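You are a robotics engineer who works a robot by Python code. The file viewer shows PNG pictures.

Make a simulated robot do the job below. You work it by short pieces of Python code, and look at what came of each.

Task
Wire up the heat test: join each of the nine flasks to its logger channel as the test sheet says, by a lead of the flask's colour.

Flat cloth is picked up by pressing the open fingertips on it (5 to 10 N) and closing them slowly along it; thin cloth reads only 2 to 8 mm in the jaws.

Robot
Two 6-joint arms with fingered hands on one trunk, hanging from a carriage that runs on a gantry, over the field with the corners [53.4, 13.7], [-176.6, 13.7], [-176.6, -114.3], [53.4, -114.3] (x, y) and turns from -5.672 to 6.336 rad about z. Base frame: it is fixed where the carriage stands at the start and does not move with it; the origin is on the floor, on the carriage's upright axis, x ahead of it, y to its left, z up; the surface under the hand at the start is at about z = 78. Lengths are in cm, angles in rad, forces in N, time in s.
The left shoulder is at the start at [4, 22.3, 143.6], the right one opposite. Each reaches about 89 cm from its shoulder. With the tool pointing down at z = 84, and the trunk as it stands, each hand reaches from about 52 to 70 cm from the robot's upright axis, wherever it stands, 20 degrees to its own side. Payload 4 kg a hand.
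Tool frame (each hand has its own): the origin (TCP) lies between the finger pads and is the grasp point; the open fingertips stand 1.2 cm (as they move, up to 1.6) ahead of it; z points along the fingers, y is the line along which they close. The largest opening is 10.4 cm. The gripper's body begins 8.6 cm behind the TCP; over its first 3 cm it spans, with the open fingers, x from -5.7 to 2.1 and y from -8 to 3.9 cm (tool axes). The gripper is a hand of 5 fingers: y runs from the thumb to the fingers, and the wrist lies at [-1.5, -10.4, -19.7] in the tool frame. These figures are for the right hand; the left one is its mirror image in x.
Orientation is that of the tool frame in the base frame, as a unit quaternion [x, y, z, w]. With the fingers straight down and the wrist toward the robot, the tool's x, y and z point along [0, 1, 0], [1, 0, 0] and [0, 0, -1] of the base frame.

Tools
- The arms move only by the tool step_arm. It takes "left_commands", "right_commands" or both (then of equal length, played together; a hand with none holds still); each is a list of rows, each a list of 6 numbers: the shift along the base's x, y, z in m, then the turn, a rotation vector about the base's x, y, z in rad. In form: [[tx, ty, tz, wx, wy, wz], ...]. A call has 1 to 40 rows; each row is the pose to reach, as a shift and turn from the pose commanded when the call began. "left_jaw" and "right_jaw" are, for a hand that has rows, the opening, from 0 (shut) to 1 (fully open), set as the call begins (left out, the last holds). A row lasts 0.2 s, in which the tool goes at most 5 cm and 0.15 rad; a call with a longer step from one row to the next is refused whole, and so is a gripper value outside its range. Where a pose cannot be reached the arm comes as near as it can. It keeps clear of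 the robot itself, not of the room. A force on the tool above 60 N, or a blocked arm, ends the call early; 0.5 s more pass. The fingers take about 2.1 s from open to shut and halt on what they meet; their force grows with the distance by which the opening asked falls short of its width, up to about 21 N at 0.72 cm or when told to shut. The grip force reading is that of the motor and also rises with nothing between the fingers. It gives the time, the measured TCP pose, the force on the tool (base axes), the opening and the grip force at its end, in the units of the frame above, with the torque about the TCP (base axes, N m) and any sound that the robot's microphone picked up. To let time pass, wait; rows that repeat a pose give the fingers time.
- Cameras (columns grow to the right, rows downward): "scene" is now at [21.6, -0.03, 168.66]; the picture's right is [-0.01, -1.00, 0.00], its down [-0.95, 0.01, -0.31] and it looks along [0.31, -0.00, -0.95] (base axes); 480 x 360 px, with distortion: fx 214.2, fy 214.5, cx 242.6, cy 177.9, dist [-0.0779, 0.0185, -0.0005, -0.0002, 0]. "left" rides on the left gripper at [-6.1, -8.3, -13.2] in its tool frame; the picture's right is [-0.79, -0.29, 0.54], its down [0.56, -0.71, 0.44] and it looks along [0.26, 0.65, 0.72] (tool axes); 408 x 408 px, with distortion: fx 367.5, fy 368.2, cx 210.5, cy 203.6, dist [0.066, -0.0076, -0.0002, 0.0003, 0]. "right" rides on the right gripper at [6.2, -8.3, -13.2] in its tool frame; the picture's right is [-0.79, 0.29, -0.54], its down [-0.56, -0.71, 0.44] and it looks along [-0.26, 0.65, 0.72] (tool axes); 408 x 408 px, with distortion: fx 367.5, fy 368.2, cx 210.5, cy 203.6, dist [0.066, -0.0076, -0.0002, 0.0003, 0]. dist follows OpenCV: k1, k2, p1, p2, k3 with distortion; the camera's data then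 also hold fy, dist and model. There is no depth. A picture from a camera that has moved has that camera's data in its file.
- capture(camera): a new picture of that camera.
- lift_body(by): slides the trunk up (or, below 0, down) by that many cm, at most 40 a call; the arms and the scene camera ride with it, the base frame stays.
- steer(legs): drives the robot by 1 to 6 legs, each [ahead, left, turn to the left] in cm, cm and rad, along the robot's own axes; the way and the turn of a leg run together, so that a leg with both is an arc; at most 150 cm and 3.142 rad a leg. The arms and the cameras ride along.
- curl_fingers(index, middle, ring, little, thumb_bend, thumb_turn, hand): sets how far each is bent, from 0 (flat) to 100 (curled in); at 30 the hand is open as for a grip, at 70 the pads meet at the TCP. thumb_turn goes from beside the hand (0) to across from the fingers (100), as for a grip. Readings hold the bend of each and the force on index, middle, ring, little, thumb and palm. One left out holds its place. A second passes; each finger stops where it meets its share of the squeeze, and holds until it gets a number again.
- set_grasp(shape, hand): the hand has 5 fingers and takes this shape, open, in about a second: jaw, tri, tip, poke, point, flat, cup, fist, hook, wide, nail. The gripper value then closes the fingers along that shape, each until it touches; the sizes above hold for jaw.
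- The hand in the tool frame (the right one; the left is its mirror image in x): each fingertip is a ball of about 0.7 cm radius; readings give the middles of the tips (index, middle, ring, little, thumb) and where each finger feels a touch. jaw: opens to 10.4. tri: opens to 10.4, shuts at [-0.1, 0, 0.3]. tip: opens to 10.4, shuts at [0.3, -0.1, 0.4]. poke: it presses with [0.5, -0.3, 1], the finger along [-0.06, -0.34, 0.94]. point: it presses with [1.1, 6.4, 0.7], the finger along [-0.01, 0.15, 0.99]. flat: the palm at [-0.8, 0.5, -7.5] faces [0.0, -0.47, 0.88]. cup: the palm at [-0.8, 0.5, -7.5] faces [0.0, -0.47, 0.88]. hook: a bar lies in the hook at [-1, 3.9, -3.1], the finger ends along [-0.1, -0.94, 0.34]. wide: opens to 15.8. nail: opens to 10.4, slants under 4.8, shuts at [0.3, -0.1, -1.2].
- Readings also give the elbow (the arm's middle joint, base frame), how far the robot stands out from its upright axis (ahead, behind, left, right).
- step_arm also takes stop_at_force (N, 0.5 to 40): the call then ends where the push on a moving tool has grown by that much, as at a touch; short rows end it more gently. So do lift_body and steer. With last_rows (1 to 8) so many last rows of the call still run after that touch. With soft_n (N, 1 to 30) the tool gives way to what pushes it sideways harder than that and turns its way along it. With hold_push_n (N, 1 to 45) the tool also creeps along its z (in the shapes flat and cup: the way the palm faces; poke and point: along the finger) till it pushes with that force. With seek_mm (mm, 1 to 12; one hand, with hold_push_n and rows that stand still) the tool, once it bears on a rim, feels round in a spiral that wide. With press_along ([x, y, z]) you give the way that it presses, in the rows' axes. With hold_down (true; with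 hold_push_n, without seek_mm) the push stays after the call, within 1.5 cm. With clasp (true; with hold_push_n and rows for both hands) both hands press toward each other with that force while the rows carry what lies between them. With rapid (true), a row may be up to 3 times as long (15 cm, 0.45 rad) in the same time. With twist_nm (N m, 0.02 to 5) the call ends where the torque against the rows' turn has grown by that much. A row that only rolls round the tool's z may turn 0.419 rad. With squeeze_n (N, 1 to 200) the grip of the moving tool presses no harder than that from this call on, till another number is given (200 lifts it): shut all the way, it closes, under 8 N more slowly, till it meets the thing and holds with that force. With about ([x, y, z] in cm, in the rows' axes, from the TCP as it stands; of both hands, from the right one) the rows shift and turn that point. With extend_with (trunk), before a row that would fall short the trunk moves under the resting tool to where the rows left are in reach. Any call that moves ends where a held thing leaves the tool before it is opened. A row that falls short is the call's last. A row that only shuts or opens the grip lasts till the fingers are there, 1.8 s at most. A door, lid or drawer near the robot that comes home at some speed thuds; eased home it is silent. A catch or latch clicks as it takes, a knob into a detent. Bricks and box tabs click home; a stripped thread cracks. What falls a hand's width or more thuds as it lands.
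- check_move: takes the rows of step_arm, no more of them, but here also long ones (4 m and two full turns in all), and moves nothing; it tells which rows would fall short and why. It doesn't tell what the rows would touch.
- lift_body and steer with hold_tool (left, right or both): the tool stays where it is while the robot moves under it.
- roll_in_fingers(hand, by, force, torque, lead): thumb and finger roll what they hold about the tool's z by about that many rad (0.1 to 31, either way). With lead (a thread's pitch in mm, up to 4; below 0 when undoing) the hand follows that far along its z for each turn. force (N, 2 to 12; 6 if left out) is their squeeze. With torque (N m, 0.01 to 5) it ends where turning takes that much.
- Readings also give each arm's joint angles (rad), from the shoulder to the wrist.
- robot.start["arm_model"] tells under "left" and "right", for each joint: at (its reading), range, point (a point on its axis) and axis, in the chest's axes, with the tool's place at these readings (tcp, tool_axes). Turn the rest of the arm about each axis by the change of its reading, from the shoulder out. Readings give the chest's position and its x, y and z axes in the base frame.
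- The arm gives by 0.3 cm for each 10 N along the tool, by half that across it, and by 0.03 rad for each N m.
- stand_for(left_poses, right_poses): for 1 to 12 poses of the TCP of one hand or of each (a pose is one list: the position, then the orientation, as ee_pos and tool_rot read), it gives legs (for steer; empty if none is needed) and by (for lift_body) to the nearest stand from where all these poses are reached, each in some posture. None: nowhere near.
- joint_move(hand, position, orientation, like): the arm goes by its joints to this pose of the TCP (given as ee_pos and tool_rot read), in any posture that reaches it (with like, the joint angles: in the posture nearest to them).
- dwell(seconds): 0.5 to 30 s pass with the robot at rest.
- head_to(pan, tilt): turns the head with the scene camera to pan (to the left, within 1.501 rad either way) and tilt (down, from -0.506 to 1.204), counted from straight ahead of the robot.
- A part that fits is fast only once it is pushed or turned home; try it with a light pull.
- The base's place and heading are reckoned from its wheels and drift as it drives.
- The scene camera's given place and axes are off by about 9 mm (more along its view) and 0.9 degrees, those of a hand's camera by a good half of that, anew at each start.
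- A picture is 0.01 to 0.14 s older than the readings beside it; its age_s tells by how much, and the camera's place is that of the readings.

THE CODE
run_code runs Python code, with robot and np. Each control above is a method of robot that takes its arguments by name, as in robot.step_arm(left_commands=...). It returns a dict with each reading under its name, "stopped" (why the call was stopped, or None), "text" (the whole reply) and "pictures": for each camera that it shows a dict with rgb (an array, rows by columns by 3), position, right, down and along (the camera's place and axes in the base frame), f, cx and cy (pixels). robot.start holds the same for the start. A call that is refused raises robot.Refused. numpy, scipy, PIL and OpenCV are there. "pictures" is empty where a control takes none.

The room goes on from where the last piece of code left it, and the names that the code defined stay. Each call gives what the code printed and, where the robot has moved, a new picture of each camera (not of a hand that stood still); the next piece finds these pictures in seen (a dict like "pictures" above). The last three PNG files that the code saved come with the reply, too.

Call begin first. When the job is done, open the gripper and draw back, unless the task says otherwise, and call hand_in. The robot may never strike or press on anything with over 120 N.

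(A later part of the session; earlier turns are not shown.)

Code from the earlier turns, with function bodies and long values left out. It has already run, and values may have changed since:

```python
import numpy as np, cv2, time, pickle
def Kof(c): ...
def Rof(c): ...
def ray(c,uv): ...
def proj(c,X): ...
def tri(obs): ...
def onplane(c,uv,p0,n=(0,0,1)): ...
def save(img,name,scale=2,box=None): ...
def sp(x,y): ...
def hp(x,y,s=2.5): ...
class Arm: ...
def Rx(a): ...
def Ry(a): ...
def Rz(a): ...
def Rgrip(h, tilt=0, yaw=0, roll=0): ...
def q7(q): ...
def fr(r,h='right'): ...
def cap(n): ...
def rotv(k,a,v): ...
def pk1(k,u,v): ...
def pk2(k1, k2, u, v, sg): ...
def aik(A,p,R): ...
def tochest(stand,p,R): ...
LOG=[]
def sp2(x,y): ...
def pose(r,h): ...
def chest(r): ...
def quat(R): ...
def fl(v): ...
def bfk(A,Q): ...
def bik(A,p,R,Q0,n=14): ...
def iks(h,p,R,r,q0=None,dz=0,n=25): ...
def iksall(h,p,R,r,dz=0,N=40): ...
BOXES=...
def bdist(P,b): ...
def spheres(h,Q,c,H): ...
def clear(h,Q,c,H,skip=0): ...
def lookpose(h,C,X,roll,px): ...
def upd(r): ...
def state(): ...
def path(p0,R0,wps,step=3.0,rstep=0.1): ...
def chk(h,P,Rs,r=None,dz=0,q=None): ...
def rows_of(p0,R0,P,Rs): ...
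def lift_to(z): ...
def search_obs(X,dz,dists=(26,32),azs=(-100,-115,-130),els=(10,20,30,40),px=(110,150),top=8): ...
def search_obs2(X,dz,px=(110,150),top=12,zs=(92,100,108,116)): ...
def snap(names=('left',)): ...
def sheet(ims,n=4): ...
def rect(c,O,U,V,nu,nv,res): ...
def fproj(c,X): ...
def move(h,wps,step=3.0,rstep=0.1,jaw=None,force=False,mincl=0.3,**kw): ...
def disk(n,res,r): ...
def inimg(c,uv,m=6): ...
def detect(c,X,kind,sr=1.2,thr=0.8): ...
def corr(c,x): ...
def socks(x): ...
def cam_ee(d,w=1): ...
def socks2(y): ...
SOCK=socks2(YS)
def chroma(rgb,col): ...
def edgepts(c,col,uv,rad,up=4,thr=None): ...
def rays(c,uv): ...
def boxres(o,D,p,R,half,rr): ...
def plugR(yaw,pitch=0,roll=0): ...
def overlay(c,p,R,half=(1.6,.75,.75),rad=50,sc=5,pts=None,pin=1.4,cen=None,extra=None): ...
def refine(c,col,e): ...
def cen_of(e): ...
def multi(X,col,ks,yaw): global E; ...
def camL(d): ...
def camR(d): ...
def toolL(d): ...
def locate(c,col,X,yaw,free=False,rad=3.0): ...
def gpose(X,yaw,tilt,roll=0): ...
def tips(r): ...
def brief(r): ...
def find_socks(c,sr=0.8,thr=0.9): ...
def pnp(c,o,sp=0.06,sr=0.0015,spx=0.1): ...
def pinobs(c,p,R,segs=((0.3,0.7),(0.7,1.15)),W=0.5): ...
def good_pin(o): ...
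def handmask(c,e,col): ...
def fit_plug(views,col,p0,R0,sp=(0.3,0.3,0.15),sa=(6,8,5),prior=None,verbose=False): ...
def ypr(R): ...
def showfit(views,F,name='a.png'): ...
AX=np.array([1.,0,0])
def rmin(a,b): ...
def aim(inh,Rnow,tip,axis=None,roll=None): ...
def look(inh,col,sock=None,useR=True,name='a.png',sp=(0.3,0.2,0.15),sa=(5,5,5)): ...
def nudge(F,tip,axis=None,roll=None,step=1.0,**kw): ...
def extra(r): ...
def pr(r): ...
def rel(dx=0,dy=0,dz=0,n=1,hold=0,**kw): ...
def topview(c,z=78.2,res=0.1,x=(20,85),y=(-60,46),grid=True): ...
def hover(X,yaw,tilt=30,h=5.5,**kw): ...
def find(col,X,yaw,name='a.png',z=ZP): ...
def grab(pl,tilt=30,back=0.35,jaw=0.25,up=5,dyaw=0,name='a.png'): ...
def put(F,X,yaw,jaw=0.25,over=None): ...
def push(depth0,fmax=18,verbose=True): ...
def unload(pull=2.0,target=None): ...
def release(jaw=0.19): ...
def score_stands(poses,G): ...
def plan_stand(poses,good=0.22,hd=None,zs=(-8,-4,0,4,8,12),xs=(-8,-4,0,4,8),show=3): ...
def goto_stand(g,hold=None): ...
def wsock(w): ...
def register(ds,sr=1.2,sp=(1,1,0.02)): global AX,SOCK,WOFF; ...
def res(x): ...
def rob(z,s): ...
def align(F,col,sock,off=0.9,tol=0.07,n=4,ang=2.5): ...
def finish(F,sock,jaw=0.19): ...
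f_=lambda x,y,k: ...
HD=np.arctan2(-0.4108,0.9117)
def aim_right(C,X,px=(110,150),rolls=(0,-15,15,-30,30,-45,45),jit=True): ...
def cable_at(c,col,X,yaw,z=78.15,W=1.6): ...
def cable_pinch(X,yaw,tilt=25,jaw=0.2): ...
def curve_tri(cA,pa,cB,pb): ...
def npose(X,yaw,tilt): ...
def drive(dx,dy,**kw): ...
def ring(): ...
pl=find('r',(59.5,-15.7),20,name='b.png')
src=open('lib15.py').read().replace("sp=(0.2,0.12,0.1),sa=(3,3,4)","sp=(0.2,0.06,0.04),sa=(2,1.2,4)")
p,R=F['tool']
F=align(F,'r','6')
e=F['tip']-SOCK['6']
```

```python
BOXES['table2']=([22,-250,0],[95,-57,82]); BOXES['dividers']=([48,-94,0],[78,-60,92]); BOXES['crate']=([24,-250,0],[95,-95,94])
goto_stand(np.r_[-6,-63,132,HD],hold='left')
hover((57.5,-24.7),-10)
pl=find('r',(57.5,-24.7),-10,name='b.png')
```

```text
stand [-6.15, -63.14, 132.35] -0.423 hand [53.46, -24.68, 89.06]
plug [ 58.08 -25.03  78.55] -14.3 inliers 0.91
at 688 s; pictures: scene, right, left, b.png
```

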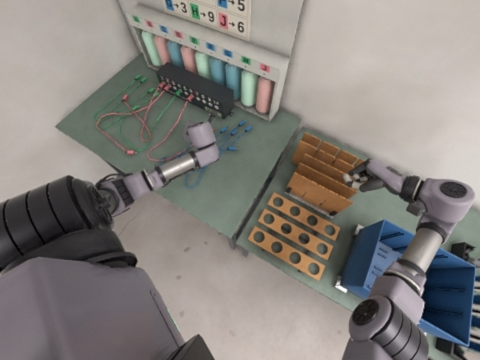

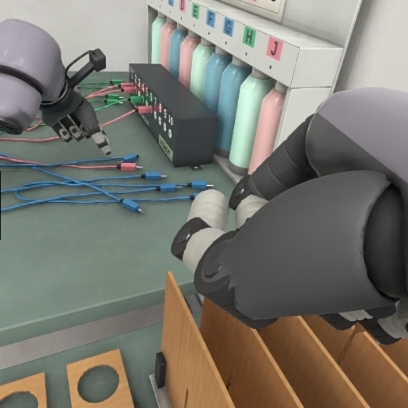

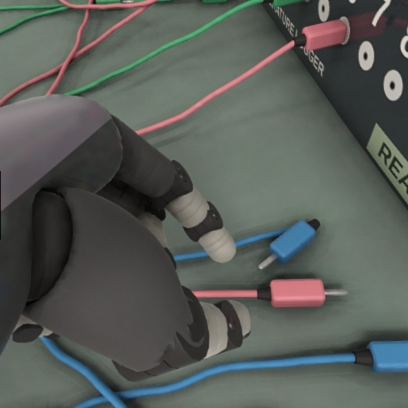

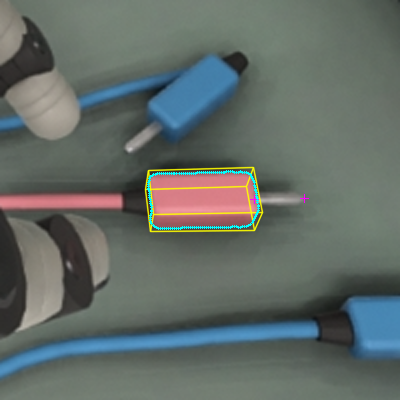

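```python
F=grab(pl,jaw=0.19,up=5,back=-0.4,name=None)
move('left',[gpose((58,-36,85),-25,30),gpose((57,-47,84),-35,30)],step=1.2)
F=look(F['inh'],'r',useR=False,name=None,sa=(3,2,6))
put(F,(57,-48),-38,jaw=0.22)
rel(0,0,8,n=5)
d=snap(('left','right','scene')); save(topview(d['scene'],x=(18,75),y=(-58,10),res=0.08),'b.png',1)
```

```text
STOPPED stopped in row 13 (left hand): the force on the tool changed by as much as was asked; the commanded pose now lies on the row's line, as far along as the tool got
tips z [78.9  78.94]
t 694.9 stop None ee [58.0, -25.26, 79.25] F [0.15, -0.76, 3.33] w 0.54 ff [14.1, 0.0, 0.0, 0.0, 17.7, 0.0] tips [-0.58, 0.81, 0.42] [0.17, -1.31, 0.29] {}
on table [ 58.12 -25.28  78.56] [-21.6  -0.3   0.8] in hand [ 0.347 -0.005  0.615] [-0.798 -0.337  0.5  ]
t 697.8 stop None ee [57.97, -25.21, 84.08] F [-0.3, -0.6, 0.8] w 0.48 ff [7.8, 0.0, 0.0, 0.0, 7.8, 0.0] tips [-0.63, 0.73, 0.58] [0.04, -1.41, 0.24] {}
   plug from pinch [-0.46  0.1  -0.49]
socks L 5 0.01 [ 0.01  0.04 -0.02] R 7 0.04 | change [ 0.07 -0.01  0.03  1.62 -1.26  2.15] ypr [-19.5   0.7   2.5] sd [0.01 0.05 0.11] pins [[-0.02, 0.0]] ff 7.8 7.8 F [-0.01, 0.32, -0.31]
   plug from pinch [-0.51  0.03 -0.4 ]
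socks L 0 0 [0. 0. 0.] R 7 0.04 | change [ 0.05 -0.06  0.06  0.92 -0.23  3.13] ypr [-37.2   1.3   3.4] sd [0.01 0.05 0.13] pins [[0.0, -0.01]] ff 7.7 7.7 F [-0.43, 0.09, -0.15]
STOPPED stopped in row 10 (left hand): the force on the tool changed by as much as was asked; the commanded pose now lies on the row's line, as far along as the tool got
tips z [78.82  78.891]
at 712 s; pictures: scene, left, b.png
```

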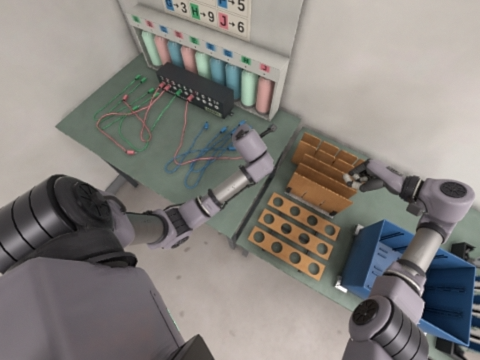

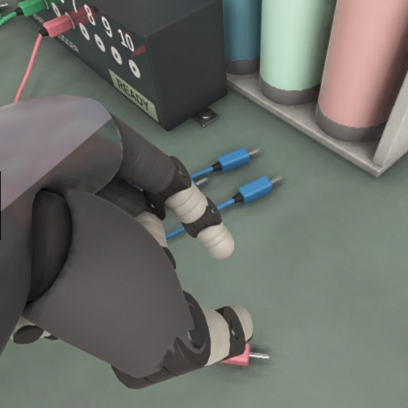

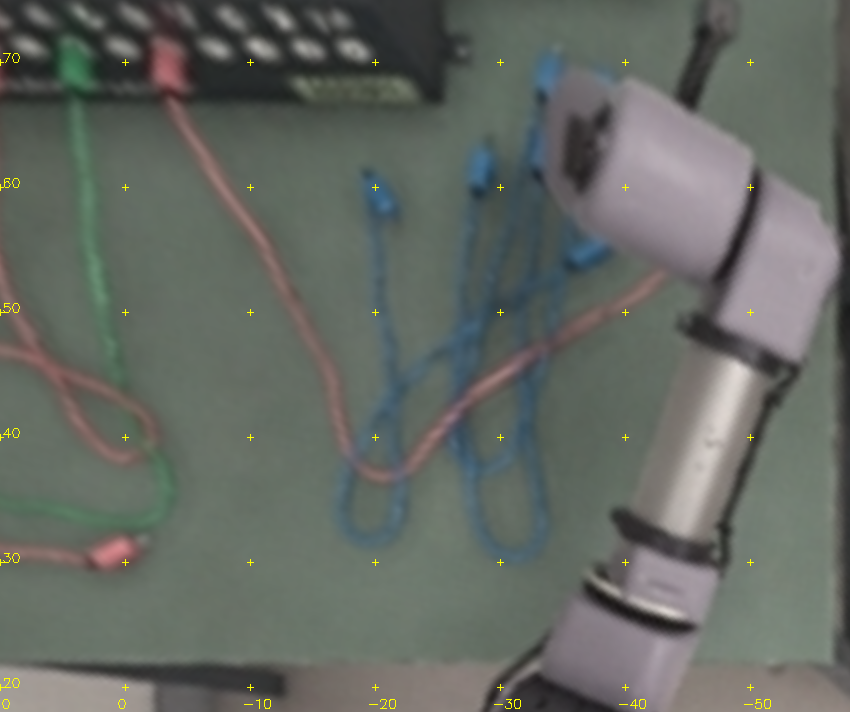

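```python
move('left',[gpose((56,-35,92),-20,30),gpose((52,-22,86),0,28)],step=2)
d=snap(('left',)); Xc,w=cable_at(camL(d),'b',(55,-20.3),0,z=78.3,W=2); print(Xc,w)
save(topview(camL(d),z=78.3,x=(48,66),y=(-30,-10),res=0.04),'b.png',1)
```

```text
[ 55.    -21.225  78.3  ] 0.10218364000320435
at 716 s; pictures: scene, left, b.png
```

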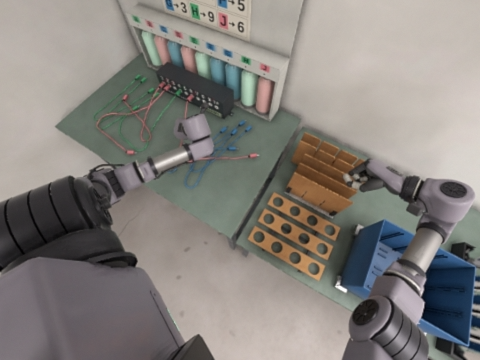

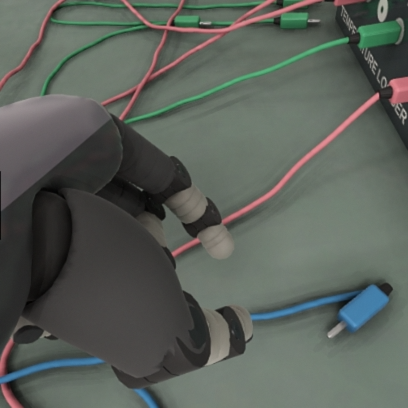

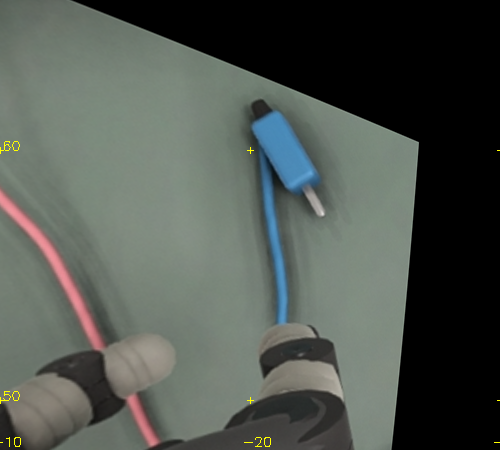

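```python
cable_pinch((54.5,-21.25),0)
ims=[]
for i in range(3):
    r=rel(-3.5,0.4,0,n=7,hold=1); d=snap(('left',)); ims.append(d['left']['rgb'][200:408,170:408])
save(np.hstack(ims),'a.png',2); brief(r)
```

```text
STOPPED stopped in row 12 (left hand): the force on the tool changed by as much as was asked; the commanded pose now lies on the row's line, as far along as the tool got
tips z [78.872 78.895]
t 725.0 stop None ee [54.27, -21.33, 79.28] F [0.17, -1.19, 3.52] w 0.0 ff [0.0, 0.0, 0.1, 0.0, 6.4, 0.0] tips [-0.66, 0.06, 0.4] [0.0, -0.46, 0.26] {}
t 731.2 stop None ee [43.67, -19.94, 79.23] F [0.7, -0.6, 2.5] w 0.0 ff [0.0, 0.1, 0.0, 0.0, 0.1, 0.0] tips [-0.67, 0.2, 0.43] [0.02, -0.54, 0.26] {}
at 732 s; pictures: scene, left, a.png
```

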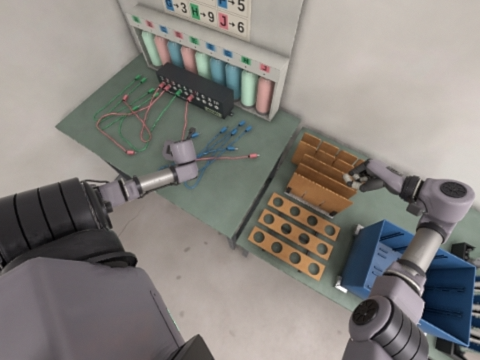

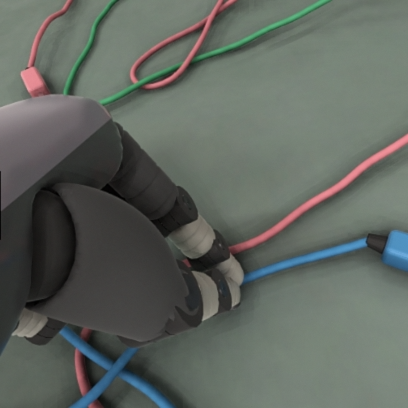

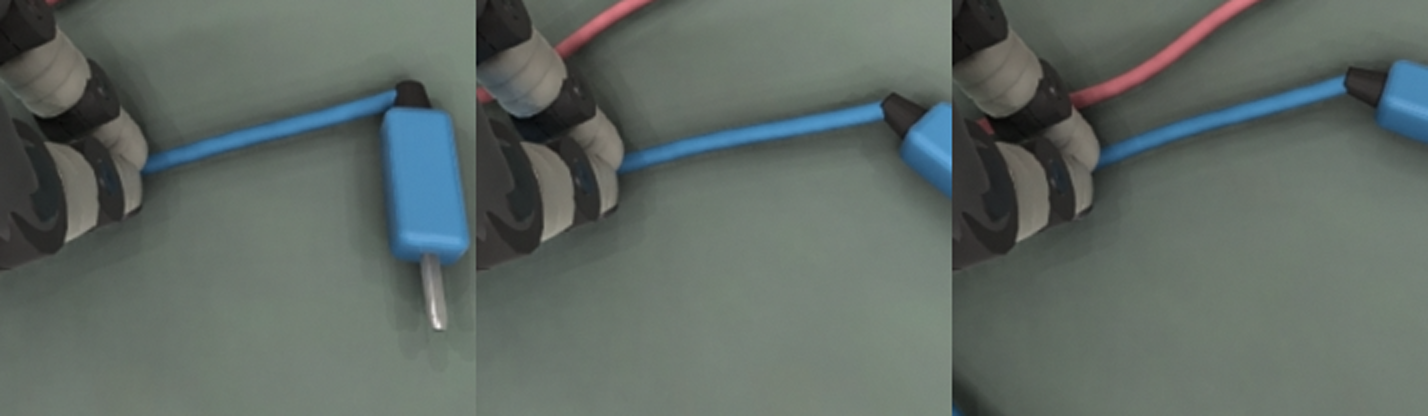

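```python
rel(hold=4,left_jaw=0.22); rel(0,0,6,n=6)
hover((54,-20),-15,h=7)
pl=find('b',(54,-20),-25,name='b.png')
```

```text
plug [ 52.87 -18.33  78.55] -80.8 inliers 0.33
at 737 s; pictures: scene, left, b.png
```

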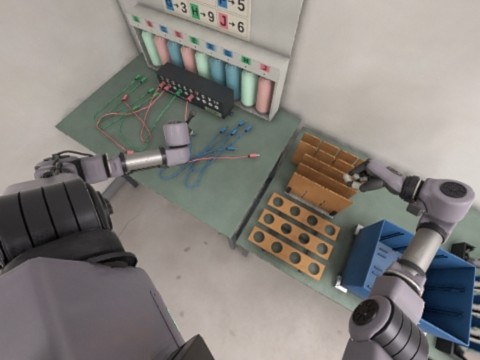

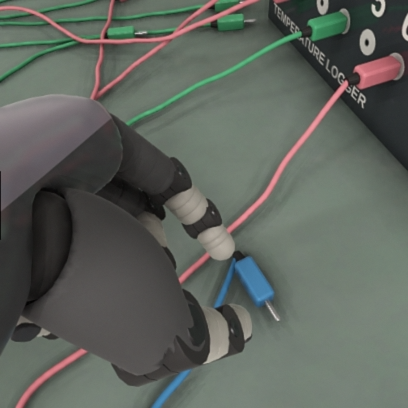

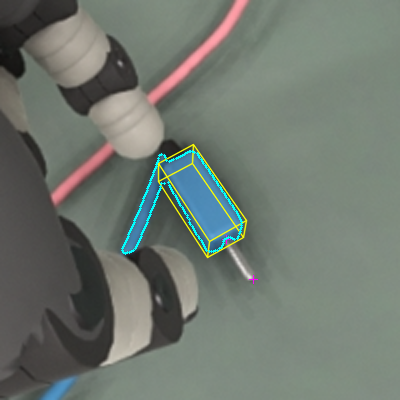

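```python
X1=pl['p']
g=plan_stand([gpose(X1+[0,0,.4],-81,28),gpose(X1+[0,0,6],-81,28),gpose((56,-15,88),-40,28),gpose((66,-5.6,84.4),0,30),gpose((60,-5.6,89),0,30)],xs=(-8,-4,0,4),zs=(-4,0,4))
move('left',gpose((52,-22,91),-15,28),step=2)
goto_stand(g,hold='left')
hover(X1,-70,tilt=28,h=6)
pl=find('b',X1,-81,name='b.png')
```

```text
here [-0.15 -0.34 -0.31  0.01  0.31]
[ -4.   -34.   134.    -0.42] [0.33 0.49 0.39 0.46 0.37]
[  0.   -34.   134.    -0.42] [0.32 0.48 0.35 0.45 0.32]
[ -4.   -42.   130.    -0.42] [0.28 0.35 0.56 0.55 0.31]
stand [-4.06, -34.21, 133.99] -0.422 hand [51.42, -22.22, 91.24]
plug [ 52.79 -18.32  78.55] -81.2 inliers 0.49
at 748 s; pictures: scene, right, left, b.png
```

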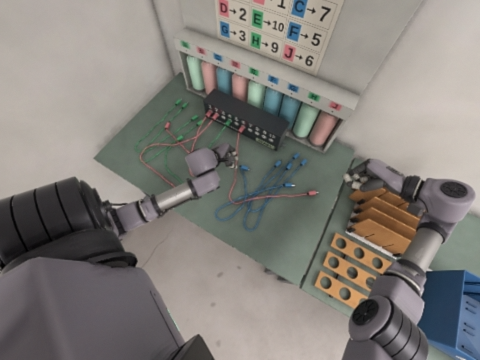

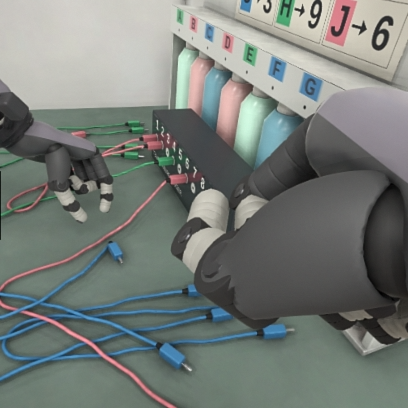

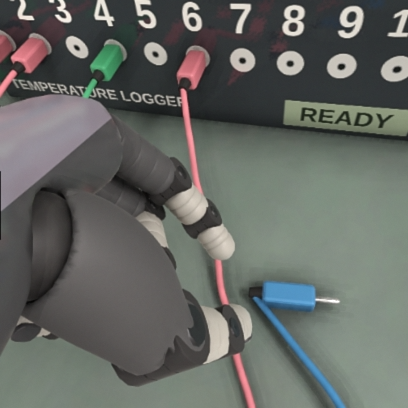

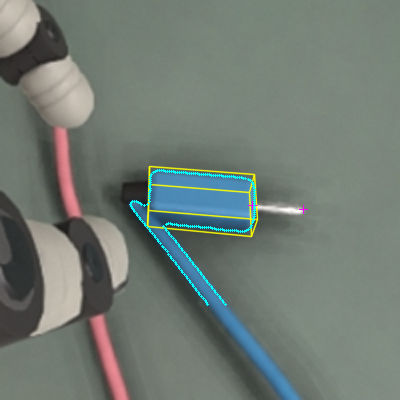

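```python
register([LOG[-1]])
F=grab(pl,tilt=28,jaw=0.18,up=6,back=-0.2)
```

```text
registered [-0.019 -0.003  0.001] sd [0.046 0.049 0.002] n [5] max res 0.3
STOPPED stopped in row 12 (left hand): the force on the tool changed by as much as was asked; the commanded pose now lies on the row's line, as far along as the tool got
tips z [79.03 79.06]
t 757.3 stop None ee [52.77, -18.05, 79.25] F [-1.35, -0.49, 4.82] w 0.29 ff [14.2, 0.0, 0.1, 0.0, 20.1, 0.0] tips [-0.62, 0.72, 0.37] [0.18, -1.4, 0.27] {}
on table [ 52.65 -18.39  78.55] [-90.3  -0.2   0.7] in hand [ 0.17  -0.206  0.754] [-0.802 -0.373  0.466]
t 760.2 stop None ee [52.56, -17.97, 84.92] F [0.9, 0.8, -0.2] w 0.17 ff [7.8, 0.0, 0.0, 0.0, 7.8, 0.0] tips [-0.63, 0.79, 0.53] [0.4, -1.31, 0.34] {}
   plug from pinch [-0.17  0.02 -0.44]
socks L 4 0.02 [0.02 0.04 0.02] R 9 0.07 | change [-0.09  0.09 -0.01  2.8   2.5  -5.84] ypr [-96.2  -3.1   3.3] sd [0.01 0.04 0.1 ] pins [[-0.01, 0.0]] ff 7.7 7.8 F [-0.3, 0.27, -0.5]
at 761 s; pictures: scene, left, a.png
```

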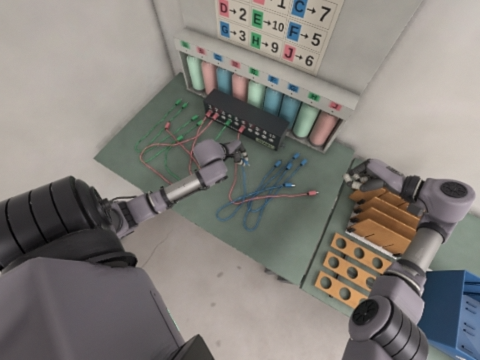

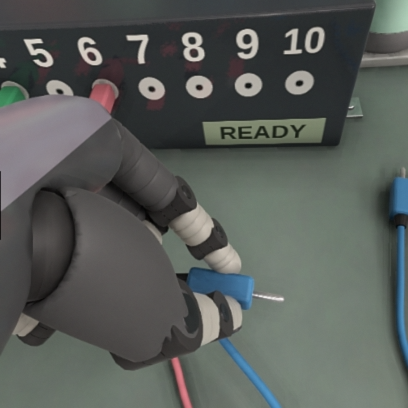

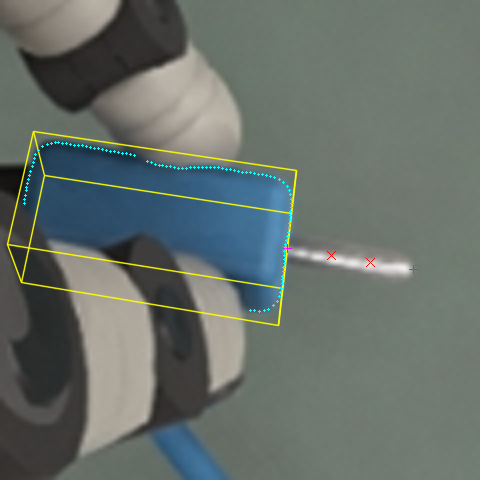

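```python
move('left',[gpose((55,-18,85),-40,28),gpose((59,-17.5,84),5,28)],step=1.2)
F=look(F['inh'],'b',useR=False,name=None,sa=(3,2,10))
put(F,(60,-17.5),0,jaw=0.22)
hover((60,-17.5),0)
pl=find('b',(60,-17.5),0,name='b.png')
```

```text
plug from pinch [-0.19  0.02 -0.5 ]
socks L 3 0.03 [ 0.01 -0.03  0.  ] R 8 0.07 | change [-0.02  0.02 -0.06  1.71 -0.02  0.3 ] ypr [-9.4 -3.1  5.3] sd [0.01 0.04 0.12] pins [[-0.01, 0.0]] ff 7.8 7.8 F [0.09, -0.33, -0.15]
STOPPED stopped in row 9 (left hand): the force on the tool changed by as much as was asked; the commanded pose now lies on the row's line, as far along as the tool got
tips z [78.962 78.823]
plug [ 60.17 -17.55  78.55] 12.5 inliers 0.88
at 774 s; pictures: scene, left, b.png
```

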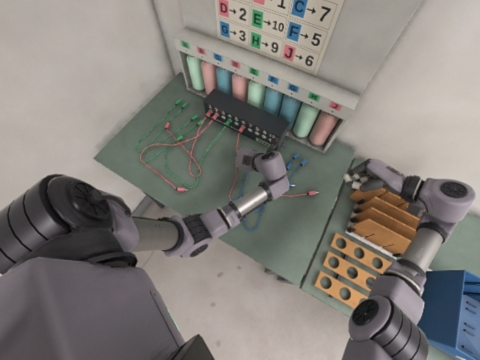

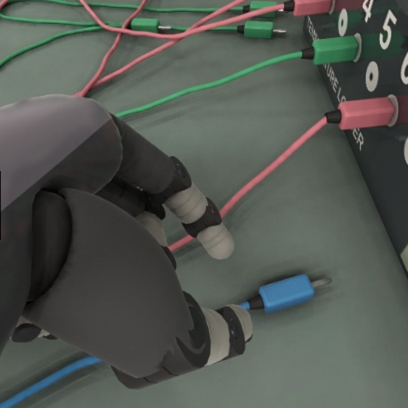

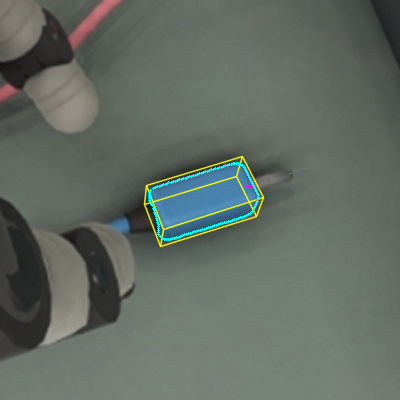

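```python
import inspect
print(state())
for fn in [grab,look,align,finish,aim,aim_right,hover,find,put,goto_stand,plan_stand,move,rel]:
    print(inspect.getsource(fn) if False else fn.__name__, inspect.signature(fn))
d=snap(('left','right','scene'))
print(pl)
```

```text
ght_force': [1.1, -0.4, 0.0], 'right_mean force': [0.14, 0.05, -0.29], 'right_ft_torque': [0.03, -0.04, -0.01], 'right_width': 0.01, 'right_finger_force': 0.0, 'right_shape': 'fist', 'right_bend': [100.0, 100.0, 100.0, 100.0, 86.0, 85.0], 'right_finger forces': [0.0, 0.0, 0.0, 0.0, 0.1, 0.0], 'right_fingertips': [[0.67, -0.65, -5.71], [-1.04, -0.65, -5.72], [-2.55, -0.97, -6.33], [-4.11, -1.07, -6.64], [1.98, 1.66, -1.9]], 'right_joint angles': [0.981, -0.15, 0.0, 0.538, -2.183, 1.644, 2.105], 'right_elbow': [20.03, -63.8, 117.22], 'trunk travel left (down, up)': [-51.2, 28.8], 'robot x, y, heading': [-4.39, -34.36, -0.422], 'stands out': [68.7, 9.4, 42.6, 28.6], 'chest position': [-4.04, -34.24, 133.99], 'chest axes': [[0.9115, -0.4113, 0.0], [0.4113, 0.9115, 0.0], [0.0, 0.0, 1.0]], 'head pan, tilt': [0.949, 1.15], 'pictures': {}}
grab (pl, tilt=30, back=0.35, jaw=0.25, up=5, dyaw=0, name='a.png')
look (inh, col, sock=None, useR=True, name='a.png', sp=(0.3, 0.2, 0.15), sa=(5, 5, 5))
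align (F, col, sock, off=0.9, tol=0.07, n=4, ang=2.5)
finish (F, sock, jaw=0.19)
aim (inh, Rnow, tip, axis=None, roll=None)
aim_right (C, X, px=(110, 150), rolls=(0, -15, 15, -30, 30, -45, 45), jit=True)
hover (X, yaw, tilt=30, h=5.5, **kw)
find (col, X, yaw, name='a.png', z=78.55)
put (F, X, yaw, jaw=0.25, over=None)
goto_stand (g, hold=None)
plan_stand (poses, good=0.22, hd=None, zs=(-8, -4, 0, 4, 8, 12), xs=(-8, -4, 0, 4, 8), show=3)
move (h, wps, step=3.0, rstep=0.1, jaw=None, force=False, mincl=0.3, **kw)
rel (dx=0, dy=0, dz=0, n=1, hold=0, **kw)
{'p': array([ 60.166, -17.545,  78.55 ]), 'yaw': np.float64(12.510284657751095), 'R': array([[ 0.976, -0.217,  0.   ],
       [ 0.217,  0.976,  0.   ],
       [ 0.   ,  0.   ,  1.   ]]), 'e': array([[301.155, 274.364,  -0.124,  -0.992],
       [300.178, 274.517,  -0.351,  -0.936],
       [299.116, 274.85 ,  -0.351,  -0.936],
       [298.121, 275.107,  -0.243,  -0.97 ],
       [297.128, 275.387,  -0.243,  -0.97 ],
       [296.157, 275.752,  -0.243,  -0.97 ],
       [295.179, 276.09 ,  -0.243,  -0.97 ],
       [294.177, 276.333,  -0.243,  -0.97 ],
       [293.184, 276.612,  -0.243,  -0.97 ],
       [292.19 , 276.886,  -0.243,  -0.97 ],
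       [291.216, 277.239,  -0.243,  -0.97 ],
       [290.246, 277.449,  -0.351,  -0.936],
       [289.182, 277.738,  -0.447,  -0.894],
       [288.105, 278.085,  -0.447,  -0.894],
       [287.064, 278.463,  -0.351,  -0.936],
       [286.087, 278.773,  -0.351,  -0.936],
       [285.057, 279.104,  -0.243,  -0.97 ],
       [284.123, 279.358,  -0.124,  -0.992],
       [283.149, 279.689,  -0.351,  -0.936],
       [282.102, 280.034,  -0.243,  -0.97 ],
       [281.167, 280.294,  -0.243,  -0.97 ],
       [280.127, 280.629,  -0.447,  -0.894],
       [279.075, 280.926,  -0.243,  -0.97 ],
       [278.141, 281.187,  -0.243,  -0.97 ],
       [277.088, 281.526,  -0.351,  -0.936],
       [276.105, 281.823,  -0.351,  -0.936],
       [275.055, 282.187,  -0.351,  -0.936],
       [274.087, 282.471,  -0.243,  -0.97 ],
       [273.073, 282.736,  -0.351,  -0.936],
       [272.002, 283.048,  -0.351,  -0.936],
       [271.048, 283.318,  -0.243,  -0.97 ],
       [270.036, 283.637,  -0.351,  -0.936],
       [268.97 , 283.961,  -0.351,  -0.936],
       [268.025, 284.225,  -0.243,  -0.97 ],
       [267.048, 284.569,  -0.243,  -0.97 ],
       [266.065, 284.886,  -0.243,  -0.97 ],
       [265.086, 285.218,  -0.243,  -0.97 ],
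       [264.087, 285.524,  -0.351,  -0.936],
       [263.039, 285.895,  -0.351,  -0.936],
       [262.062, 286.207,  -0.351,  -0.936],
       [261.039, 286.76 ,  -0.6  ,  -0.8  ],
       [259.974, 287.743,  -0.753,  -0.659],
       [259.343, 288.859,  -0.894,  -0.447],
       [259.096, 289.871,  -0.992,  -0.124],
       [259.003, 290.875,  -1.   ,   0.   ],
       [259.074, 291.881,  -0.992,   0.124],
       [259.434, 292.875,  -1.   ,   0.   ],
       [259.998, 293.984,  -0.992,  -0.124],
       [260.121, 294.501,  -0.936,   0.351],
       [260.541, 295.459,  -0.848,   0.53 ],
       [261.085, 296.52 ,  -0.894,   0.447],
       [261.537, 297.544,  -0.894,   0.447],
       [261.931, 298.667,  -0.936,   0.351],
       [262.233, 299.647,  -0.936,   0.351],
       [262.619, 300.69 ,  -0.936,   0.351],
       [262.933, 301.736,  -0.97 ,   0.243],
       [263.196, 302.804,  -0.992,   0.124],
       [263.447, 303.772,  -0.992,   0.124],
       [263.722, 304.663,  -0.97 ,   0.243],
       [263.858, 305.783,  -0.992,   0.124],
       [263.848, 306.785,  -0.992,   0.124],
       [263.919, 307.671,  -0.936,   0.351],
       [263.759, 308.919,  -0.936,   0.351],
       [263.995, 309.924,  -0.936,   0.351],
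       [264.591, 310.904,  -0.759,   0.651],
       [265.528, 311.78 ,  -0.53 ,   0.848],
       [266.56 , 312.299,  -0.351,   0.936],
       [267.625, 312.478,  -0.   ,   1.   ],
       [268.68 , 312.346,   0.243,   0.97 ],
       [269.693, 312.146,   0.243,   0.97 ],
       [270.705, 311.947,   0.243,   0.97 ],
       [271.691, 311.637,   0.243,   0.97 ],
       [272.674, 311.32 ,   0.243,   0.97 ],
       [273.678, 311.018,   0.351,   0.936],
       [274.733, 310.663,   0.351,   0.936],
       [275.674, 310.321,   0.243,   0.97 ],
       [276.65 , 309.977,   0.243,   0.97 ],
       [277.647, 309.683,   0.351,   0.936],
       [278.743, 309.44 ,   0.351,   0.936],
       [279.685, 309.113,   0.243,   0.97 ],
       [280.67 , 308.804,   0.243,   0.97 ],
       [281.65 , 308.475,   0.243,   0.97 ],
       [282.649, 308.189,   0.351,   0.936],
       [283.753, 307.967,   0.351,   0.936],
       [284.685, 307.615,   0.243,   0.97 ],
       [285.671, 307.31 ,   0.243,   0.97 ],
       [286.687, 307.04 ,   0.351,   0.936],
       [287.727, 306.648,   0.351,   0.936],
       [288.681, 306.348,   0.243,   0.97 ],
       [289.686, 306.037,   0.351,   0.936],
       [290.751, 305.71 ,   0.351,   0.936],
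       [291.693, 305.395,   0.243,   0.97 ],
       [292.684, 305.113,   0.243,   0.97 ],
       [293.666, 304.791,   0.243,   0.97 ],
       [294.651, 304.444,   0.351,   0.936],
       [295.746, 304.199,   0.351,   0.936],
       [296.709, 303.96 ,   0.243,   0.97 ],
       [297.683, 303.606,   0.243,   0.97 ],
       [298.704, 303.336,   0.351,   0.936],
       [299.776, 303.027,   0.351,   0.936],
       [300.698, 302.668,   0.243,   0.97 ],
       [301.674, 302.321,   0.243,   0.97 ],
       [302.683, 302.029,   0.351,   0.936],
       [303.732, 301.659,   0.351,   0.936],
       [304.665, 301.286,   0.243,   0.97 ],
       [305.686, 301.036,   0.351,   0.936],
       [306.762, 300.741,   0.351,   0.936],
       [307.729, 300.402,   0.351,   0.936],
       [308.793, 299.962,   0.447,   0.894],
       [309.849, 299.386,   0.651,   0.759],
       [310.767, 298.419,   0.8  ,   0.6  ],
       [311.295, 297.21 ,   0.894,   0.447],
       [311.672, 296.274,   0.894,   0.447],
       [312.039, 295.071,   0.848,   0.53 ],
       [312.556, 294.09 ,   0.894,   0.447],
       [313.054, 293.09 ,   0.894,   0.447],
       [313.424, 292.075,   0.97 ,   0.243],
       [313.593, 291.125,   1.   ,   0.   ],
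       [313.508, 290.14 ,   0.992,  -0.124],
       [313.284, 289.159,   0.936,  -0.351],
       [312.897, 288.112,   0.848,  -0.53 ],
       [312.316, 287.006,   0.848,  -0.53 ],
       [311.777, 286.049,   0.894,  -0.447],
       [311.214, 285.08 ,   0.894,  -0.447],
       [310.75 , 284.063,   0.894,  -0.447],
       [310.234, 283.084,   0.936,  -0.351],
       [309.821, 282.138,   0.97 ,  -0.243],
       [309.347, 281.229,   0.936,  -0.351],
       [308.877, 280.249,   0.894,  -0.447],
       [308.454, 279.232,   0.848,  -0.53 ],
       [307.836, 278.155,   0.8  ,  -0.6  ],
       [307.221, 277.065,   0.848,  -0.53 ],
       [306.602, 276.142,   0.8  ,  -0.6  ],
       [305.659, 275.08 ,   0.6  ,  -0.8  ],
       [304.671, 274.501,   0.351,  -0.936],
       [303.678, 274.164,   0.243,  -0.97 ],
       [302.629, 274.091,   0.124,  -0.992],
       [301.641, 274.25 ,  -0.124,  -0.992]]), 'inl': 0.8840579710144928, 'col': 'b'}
at 775 s; pictures: scene
```

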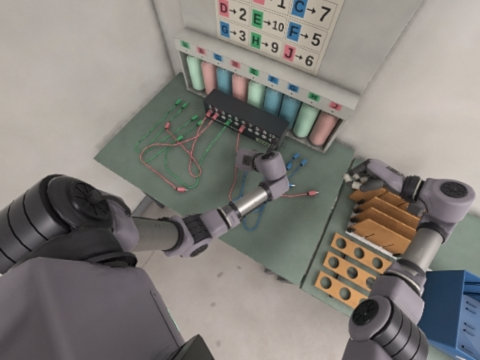

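```python
import ast
defs={}
for i in range(0,30):
    try: src=open(f'lib{i}.py').read()
    except: continue
    t=ast.parse(src)
    for n in t.body:
        if isinstance(n,ast.FunctionDef): defs[n.name]=(i,ast.get_source_segment(src,n))
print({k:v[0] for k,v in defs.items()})
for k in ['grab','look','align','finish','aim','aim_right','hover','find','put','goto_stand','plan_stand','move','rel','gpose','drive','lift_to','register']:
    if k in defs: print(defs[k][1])
```

```text
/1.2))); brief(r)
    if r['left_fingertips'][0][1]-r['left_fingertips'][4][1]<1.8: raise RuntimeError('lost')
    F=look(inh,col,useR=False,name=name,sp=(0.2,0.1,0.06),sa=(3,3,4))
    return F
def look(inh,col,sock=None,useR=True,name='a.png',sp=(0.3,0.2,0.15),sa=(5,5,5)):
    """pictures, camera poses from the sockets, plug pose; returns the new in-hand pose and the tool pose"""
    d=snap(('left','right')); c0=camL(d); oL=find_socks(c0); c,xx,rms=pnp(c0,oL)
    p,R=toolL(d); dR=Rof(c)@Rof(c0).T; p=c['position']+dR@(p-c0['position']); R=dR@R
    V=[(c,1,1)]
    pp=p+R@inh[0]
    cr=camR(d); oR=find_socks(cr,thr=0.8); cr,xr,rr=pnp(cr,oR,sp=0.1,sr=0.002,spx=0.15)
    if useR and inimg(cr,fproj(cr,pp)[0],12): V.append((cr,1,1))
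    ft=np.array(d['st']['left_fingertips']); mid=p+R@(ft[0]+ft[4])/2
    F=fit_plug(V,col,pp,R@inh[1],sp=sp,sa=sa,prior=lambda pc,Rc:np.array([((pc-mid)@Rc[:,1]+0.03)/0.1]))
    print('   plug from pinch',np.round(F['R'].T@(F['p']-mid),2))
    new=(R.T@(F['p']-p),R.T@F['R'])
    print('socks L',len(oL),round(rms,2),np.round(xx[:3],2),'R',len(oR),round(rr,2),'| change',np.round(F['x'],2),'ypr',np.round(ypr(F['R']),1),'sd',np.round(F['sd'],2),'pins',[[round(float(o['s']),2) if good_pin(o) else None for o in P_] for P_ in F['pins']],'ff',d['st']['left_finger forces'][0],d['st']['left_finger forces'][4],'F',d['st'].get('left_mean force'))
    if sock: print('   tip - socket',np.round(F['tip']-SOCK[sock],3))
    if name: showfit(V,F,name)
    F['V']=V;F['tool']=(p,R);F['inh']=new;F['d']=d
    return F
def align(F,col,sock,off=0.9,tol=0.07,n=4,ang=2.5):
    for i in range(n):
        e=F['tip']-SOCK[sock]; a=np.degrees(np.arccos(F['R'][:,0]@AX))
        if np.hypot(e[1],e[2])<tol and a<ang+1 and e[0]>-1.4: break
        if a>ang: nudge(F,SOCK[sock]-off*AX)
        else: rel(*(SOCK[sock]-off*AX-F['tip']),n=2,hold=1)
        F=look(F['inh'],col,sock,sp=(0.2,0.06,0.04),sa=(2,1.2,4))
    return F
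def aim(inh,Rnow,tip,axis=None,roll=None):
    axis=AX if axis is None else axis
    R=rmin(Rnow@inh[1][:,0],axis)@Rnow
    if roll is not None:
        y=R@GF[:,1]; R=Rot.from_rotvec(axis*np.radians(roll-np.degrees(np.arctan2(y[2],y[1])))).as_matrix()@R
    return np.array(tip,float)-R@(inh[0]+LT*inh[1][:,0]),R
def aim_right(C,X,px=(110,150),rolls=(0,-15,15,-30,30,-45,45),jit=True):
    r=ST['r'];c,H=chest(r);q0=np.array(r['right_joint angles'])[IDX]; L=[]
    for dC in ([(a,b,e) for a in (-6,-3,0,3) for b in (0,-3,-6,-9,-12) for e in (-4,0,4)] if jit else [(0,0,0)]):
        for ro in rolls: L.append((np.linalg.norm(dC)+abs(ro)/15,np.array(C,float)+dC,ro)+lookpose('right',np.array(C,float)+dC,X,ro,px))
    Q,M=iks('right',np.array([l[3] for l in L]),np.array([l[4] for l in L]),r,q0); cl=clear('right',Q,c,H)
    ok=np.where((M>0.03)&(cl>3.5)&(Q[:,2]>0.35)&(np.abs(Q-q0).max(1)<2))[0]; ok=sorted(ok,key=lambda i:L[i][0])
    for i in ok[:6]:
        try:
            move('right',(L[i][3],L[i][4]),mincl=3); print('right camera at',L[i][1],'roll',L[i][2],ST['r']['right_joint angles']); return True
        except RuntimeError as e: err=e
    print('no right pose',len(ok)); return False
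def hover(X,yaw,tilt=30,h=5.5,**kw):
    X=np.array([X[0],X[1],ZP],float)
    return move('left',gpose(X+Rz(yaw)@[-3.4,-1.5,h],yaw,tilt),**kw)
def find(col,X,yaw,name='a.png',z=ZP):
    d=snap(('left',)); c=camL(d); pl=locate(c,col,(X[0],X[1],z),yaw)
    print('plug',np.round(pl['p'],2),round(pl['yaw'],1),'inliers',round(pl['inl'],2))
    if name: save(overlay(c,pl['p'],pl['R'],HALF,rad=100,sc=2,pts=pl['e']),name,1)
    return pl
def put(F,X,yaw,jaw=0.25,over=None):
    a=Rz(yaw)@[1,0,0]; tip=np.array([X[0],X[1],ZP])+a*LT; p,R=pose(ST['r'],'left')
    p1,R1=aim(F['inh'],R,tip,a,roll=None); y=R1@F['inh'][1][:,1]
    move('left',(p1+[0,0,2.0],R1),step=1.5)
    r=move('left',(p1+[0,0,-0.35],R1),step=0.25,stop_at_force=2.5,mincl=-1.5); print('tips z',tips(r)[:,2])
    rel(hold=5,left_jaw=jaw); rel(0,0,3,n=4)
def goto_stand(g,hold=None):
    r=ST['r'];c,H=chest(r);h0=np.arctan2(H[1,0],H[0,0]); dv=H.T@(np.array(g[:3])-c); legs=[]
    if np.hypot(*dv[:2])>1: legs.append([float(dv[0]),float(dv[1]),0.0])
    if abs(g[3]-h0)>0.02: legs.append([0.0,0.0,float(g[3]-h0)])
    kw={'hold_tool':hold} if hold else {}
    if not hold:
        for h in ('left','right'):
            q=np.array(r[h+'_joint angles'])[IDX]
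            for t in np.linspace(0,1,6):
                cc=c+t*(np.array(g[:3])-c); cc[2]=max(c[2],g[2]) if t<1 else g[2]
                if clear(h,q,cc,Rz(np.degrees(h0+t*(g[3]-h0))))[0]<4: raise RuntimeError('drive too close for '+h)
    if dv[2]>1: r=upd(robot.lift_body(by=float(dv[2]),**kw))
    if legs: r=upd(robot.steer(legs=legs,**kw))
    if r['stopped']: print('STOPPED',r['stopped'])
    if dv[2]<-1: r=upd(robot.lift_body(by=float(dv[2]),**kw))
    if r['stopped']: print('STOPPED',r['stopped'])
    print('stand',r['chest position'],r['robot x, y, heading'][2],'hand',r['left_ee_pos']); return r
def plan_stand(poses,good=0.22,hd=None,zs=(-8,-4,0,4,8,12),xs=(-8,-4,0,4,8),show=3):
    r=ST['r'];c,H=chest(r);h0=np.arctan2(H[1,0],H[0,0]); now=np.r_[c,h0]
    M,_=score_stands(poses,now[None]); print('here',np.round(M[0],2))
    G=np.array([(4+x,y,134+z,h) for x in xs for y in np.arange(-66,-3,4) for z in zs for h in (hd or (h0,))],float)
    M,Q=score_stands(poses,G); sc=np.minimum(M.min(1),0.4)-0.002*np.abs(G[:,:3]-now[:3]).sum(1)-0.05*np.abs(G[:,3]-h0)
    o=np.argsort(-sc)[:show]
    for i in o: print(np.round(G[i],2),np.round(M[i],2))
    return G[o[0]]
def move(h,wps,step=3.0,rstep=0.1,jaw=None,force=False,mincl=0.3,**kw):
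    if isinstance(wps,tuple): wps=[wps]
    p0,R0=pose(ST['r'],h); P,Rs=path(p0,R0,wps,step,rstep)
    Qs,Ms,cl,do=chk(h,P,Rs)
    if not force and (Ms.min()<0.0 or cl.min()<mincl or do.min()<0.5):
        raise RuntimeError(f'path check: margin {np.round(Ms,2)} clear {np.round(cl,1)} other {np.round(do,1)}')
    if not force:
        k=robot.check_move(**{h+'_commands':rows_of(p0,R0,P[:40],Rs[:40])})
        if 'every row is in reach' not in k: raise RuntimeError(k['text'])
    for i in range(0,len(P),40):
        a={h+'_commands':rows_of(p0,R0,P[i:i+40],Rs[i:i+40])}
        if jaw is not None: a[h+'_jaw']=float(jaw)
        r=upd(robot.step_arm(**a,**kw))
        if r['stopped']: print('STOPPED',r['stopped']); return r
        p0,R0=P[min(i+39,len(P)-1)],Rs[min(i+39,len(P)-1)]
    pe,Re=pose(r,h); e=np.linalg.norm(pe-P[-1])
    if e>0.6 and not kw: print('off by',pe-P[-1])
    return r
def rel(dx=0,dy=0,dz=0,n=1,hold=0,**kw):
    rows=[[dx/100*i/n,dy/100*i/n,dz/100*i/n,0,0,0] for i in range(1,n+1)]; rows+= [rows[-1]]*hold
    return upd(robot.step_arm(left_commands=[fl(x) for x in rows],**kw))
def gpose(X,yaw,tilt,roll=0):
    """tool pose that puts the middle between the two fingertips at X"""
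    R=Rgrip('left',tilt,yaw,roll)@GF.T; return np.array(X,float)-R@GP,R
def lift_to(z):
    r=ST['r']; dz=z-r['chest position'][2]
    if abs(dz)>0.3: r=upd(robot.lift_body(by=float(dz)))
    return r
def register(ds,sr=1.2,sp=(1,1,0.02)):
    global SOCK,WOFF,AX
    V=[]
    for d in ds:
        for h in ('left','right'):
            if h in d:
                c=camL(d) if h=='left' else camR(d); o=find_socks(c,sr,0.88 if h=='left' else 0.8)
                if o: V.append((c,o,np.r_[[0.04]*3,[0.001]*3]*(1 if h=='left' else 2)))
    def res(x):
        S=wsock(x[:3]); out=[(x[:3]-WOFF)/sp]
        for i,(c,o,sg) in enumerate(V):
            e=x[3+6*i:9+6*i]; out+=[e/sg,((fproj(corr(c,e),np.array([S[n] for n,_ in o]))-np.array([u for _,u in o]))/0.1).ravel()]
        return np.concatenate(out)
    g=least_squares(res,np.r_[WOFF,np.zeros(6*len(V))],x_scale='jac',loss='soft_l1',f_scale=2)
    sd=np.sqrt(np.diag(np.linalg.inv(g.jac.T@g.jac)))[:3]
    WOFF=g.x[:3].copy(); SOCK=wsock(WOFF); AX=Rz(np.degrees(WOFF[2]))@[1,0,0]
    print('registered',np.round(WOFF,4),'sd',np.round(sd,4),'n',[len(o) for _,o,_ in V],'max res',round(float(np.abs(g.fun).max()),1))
at 775 s; pictures: none, as the robot has not moved
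```

```python
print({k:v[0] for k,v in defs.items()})
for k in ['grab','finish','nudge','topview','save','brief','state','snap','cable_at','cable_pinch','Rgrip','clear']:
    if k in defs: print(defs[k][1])
save(d['left']['rgb'],'a.png',2); save(d['right']['rgb'],'b.png',2)
```

```text
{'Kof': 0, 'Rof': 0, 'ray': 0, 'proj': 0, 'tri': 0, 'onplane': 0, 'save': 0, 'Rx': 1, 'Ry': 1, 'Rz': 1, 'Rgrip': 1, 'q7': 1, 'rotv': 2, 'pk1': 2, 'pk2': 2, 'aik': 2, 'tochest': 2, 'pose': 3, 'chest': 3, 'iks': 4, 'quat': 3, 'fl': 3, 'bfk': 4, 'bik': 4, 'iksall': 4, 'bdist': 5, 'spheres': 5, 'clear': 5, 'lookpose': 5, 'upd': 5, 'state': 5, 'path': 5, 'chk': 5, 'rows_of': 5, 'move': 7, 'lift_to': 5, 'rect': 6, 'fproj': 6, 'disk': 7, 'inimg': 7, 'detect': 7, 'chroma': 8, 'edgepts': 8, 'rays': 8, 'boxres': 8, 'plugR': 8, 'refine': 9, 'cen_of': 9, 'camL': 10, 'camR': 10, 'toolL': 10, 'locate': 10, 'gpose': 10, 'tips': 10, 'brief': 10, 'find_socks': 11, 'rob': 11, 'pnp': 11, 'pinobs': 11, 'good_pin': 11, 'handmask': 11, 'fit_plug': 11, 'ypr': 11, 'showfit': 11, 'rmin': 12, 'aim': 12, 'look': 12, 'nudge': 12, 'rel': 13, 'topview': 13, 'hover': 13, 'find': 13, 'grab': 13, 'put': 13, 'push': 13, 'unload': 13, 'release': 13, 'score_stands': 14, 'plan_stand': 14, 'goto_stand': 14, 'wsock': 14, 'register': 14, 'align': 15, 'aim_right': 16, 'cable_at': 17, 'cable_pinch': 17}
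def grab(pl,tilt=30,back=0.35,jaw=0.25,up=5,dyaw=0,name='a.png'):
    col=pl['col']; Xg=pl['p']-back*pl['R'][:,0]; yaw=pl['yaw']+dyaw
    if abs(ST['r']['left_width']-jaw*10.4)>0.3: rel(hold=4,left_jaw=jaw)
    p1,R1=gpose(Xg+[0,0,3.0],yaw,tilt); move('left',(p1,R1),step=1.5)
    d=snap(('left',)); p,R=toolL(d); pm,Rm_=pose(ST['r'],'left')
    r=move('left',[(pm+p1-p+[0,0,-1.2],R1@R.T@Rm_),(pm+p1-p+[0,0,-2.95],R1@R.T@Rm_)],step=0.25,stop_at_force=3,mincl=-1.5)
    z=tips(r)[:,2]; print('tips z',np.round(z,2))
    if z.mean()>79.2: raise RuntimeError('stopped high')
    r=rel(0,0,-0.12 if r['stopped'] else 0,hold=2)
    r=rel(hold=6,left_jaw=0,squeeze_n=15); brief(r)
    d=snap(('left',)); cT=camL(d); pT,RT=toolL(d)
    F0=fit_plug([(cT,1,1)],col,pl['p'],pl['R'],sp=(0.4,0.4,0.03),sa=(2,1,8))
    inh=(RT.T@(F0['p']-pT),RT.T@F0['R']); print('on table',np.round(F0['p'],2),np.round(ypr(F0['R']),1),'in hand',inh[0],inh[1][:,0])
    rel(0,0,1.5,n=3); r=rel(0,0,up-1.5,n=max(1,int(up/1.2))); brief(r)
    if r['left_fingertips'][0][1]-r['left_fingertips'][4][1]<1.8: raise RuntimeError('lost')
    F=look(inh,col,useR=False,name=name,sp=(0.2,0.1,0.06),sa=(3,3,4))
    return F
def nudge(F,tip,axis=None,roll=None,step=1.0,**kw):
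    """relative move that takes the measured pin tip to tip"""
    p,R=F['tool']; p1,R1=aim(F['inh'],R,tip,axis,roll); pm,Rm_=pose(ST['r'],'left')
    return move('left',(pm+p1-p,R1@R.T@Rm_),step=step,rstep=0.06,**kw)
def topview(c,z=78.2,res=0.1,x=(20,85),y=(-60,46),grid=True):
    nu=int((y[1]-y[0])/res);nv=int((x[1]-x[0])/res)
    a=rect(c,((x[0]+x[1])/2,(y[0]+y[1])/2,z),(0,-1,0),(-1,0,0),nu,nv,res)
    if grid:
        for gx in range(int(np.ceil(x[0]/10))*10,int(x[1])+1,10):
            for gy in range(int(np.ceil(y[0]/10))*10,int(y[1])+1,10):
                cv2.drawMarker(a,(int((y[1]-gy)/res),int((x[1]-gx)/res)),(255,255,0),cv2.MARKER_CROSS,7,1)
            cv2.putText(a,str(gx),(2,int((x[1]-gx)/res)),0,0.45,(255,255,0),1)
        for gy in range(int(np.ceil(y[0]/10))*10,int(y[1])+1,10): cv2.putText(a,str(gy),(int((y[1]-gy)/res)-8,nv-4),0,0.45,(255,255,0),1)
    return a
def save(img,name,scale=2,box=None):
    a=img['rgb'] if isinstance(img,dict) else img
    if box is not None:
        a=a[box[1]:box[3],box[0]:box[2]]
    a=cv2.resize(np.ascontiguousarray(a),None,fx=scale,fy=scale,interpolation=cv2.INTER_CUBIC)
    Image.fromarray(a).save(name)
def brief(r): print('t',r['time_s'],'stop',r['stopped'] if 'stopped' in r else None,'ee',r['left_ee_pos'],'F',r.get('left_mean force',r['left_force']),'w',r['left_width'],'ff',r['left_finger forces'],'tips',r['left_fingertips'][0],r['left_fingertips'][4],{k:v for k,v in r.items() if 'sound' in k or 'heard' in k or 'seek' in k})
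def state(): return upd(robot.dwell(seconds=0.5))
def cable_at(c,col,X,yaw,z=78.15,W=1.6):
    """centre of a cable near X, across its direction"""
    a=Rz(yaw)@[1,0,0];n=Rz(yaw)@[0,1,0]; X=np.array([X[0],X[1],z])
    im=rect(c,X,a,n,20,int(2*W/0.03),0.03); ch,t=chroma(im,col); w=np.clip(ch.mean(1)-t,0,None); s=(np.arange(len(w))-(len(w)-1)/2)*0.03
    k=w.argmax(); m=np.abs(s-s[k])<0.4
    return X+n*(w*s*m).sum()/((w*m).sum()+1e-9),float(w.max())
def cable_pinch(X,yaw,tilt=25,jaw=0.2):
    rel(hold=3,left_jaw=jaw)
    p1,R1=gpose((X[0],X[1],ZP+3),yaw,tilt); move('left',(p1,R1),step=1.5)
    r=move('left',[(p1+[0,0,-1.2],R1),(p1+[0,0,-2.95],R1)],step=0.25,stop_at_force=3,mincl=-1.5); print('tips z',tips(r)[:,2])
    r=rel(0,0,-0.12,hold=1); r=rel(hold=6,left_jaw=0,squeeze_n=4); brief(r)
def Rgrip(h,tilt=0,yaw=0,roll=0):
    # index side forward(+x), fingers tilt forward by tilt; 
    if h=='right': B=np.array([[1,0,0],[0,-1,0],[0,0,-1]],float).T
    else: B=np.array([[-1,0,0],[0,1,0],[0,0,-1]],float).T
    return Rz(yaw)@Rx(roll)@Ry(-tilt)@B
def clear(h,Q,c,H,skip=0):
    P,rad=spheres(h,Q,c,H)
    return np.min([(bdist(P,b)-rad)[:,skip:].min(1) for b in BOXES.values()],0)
at 775 s; pictures: a.png, b.png
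```

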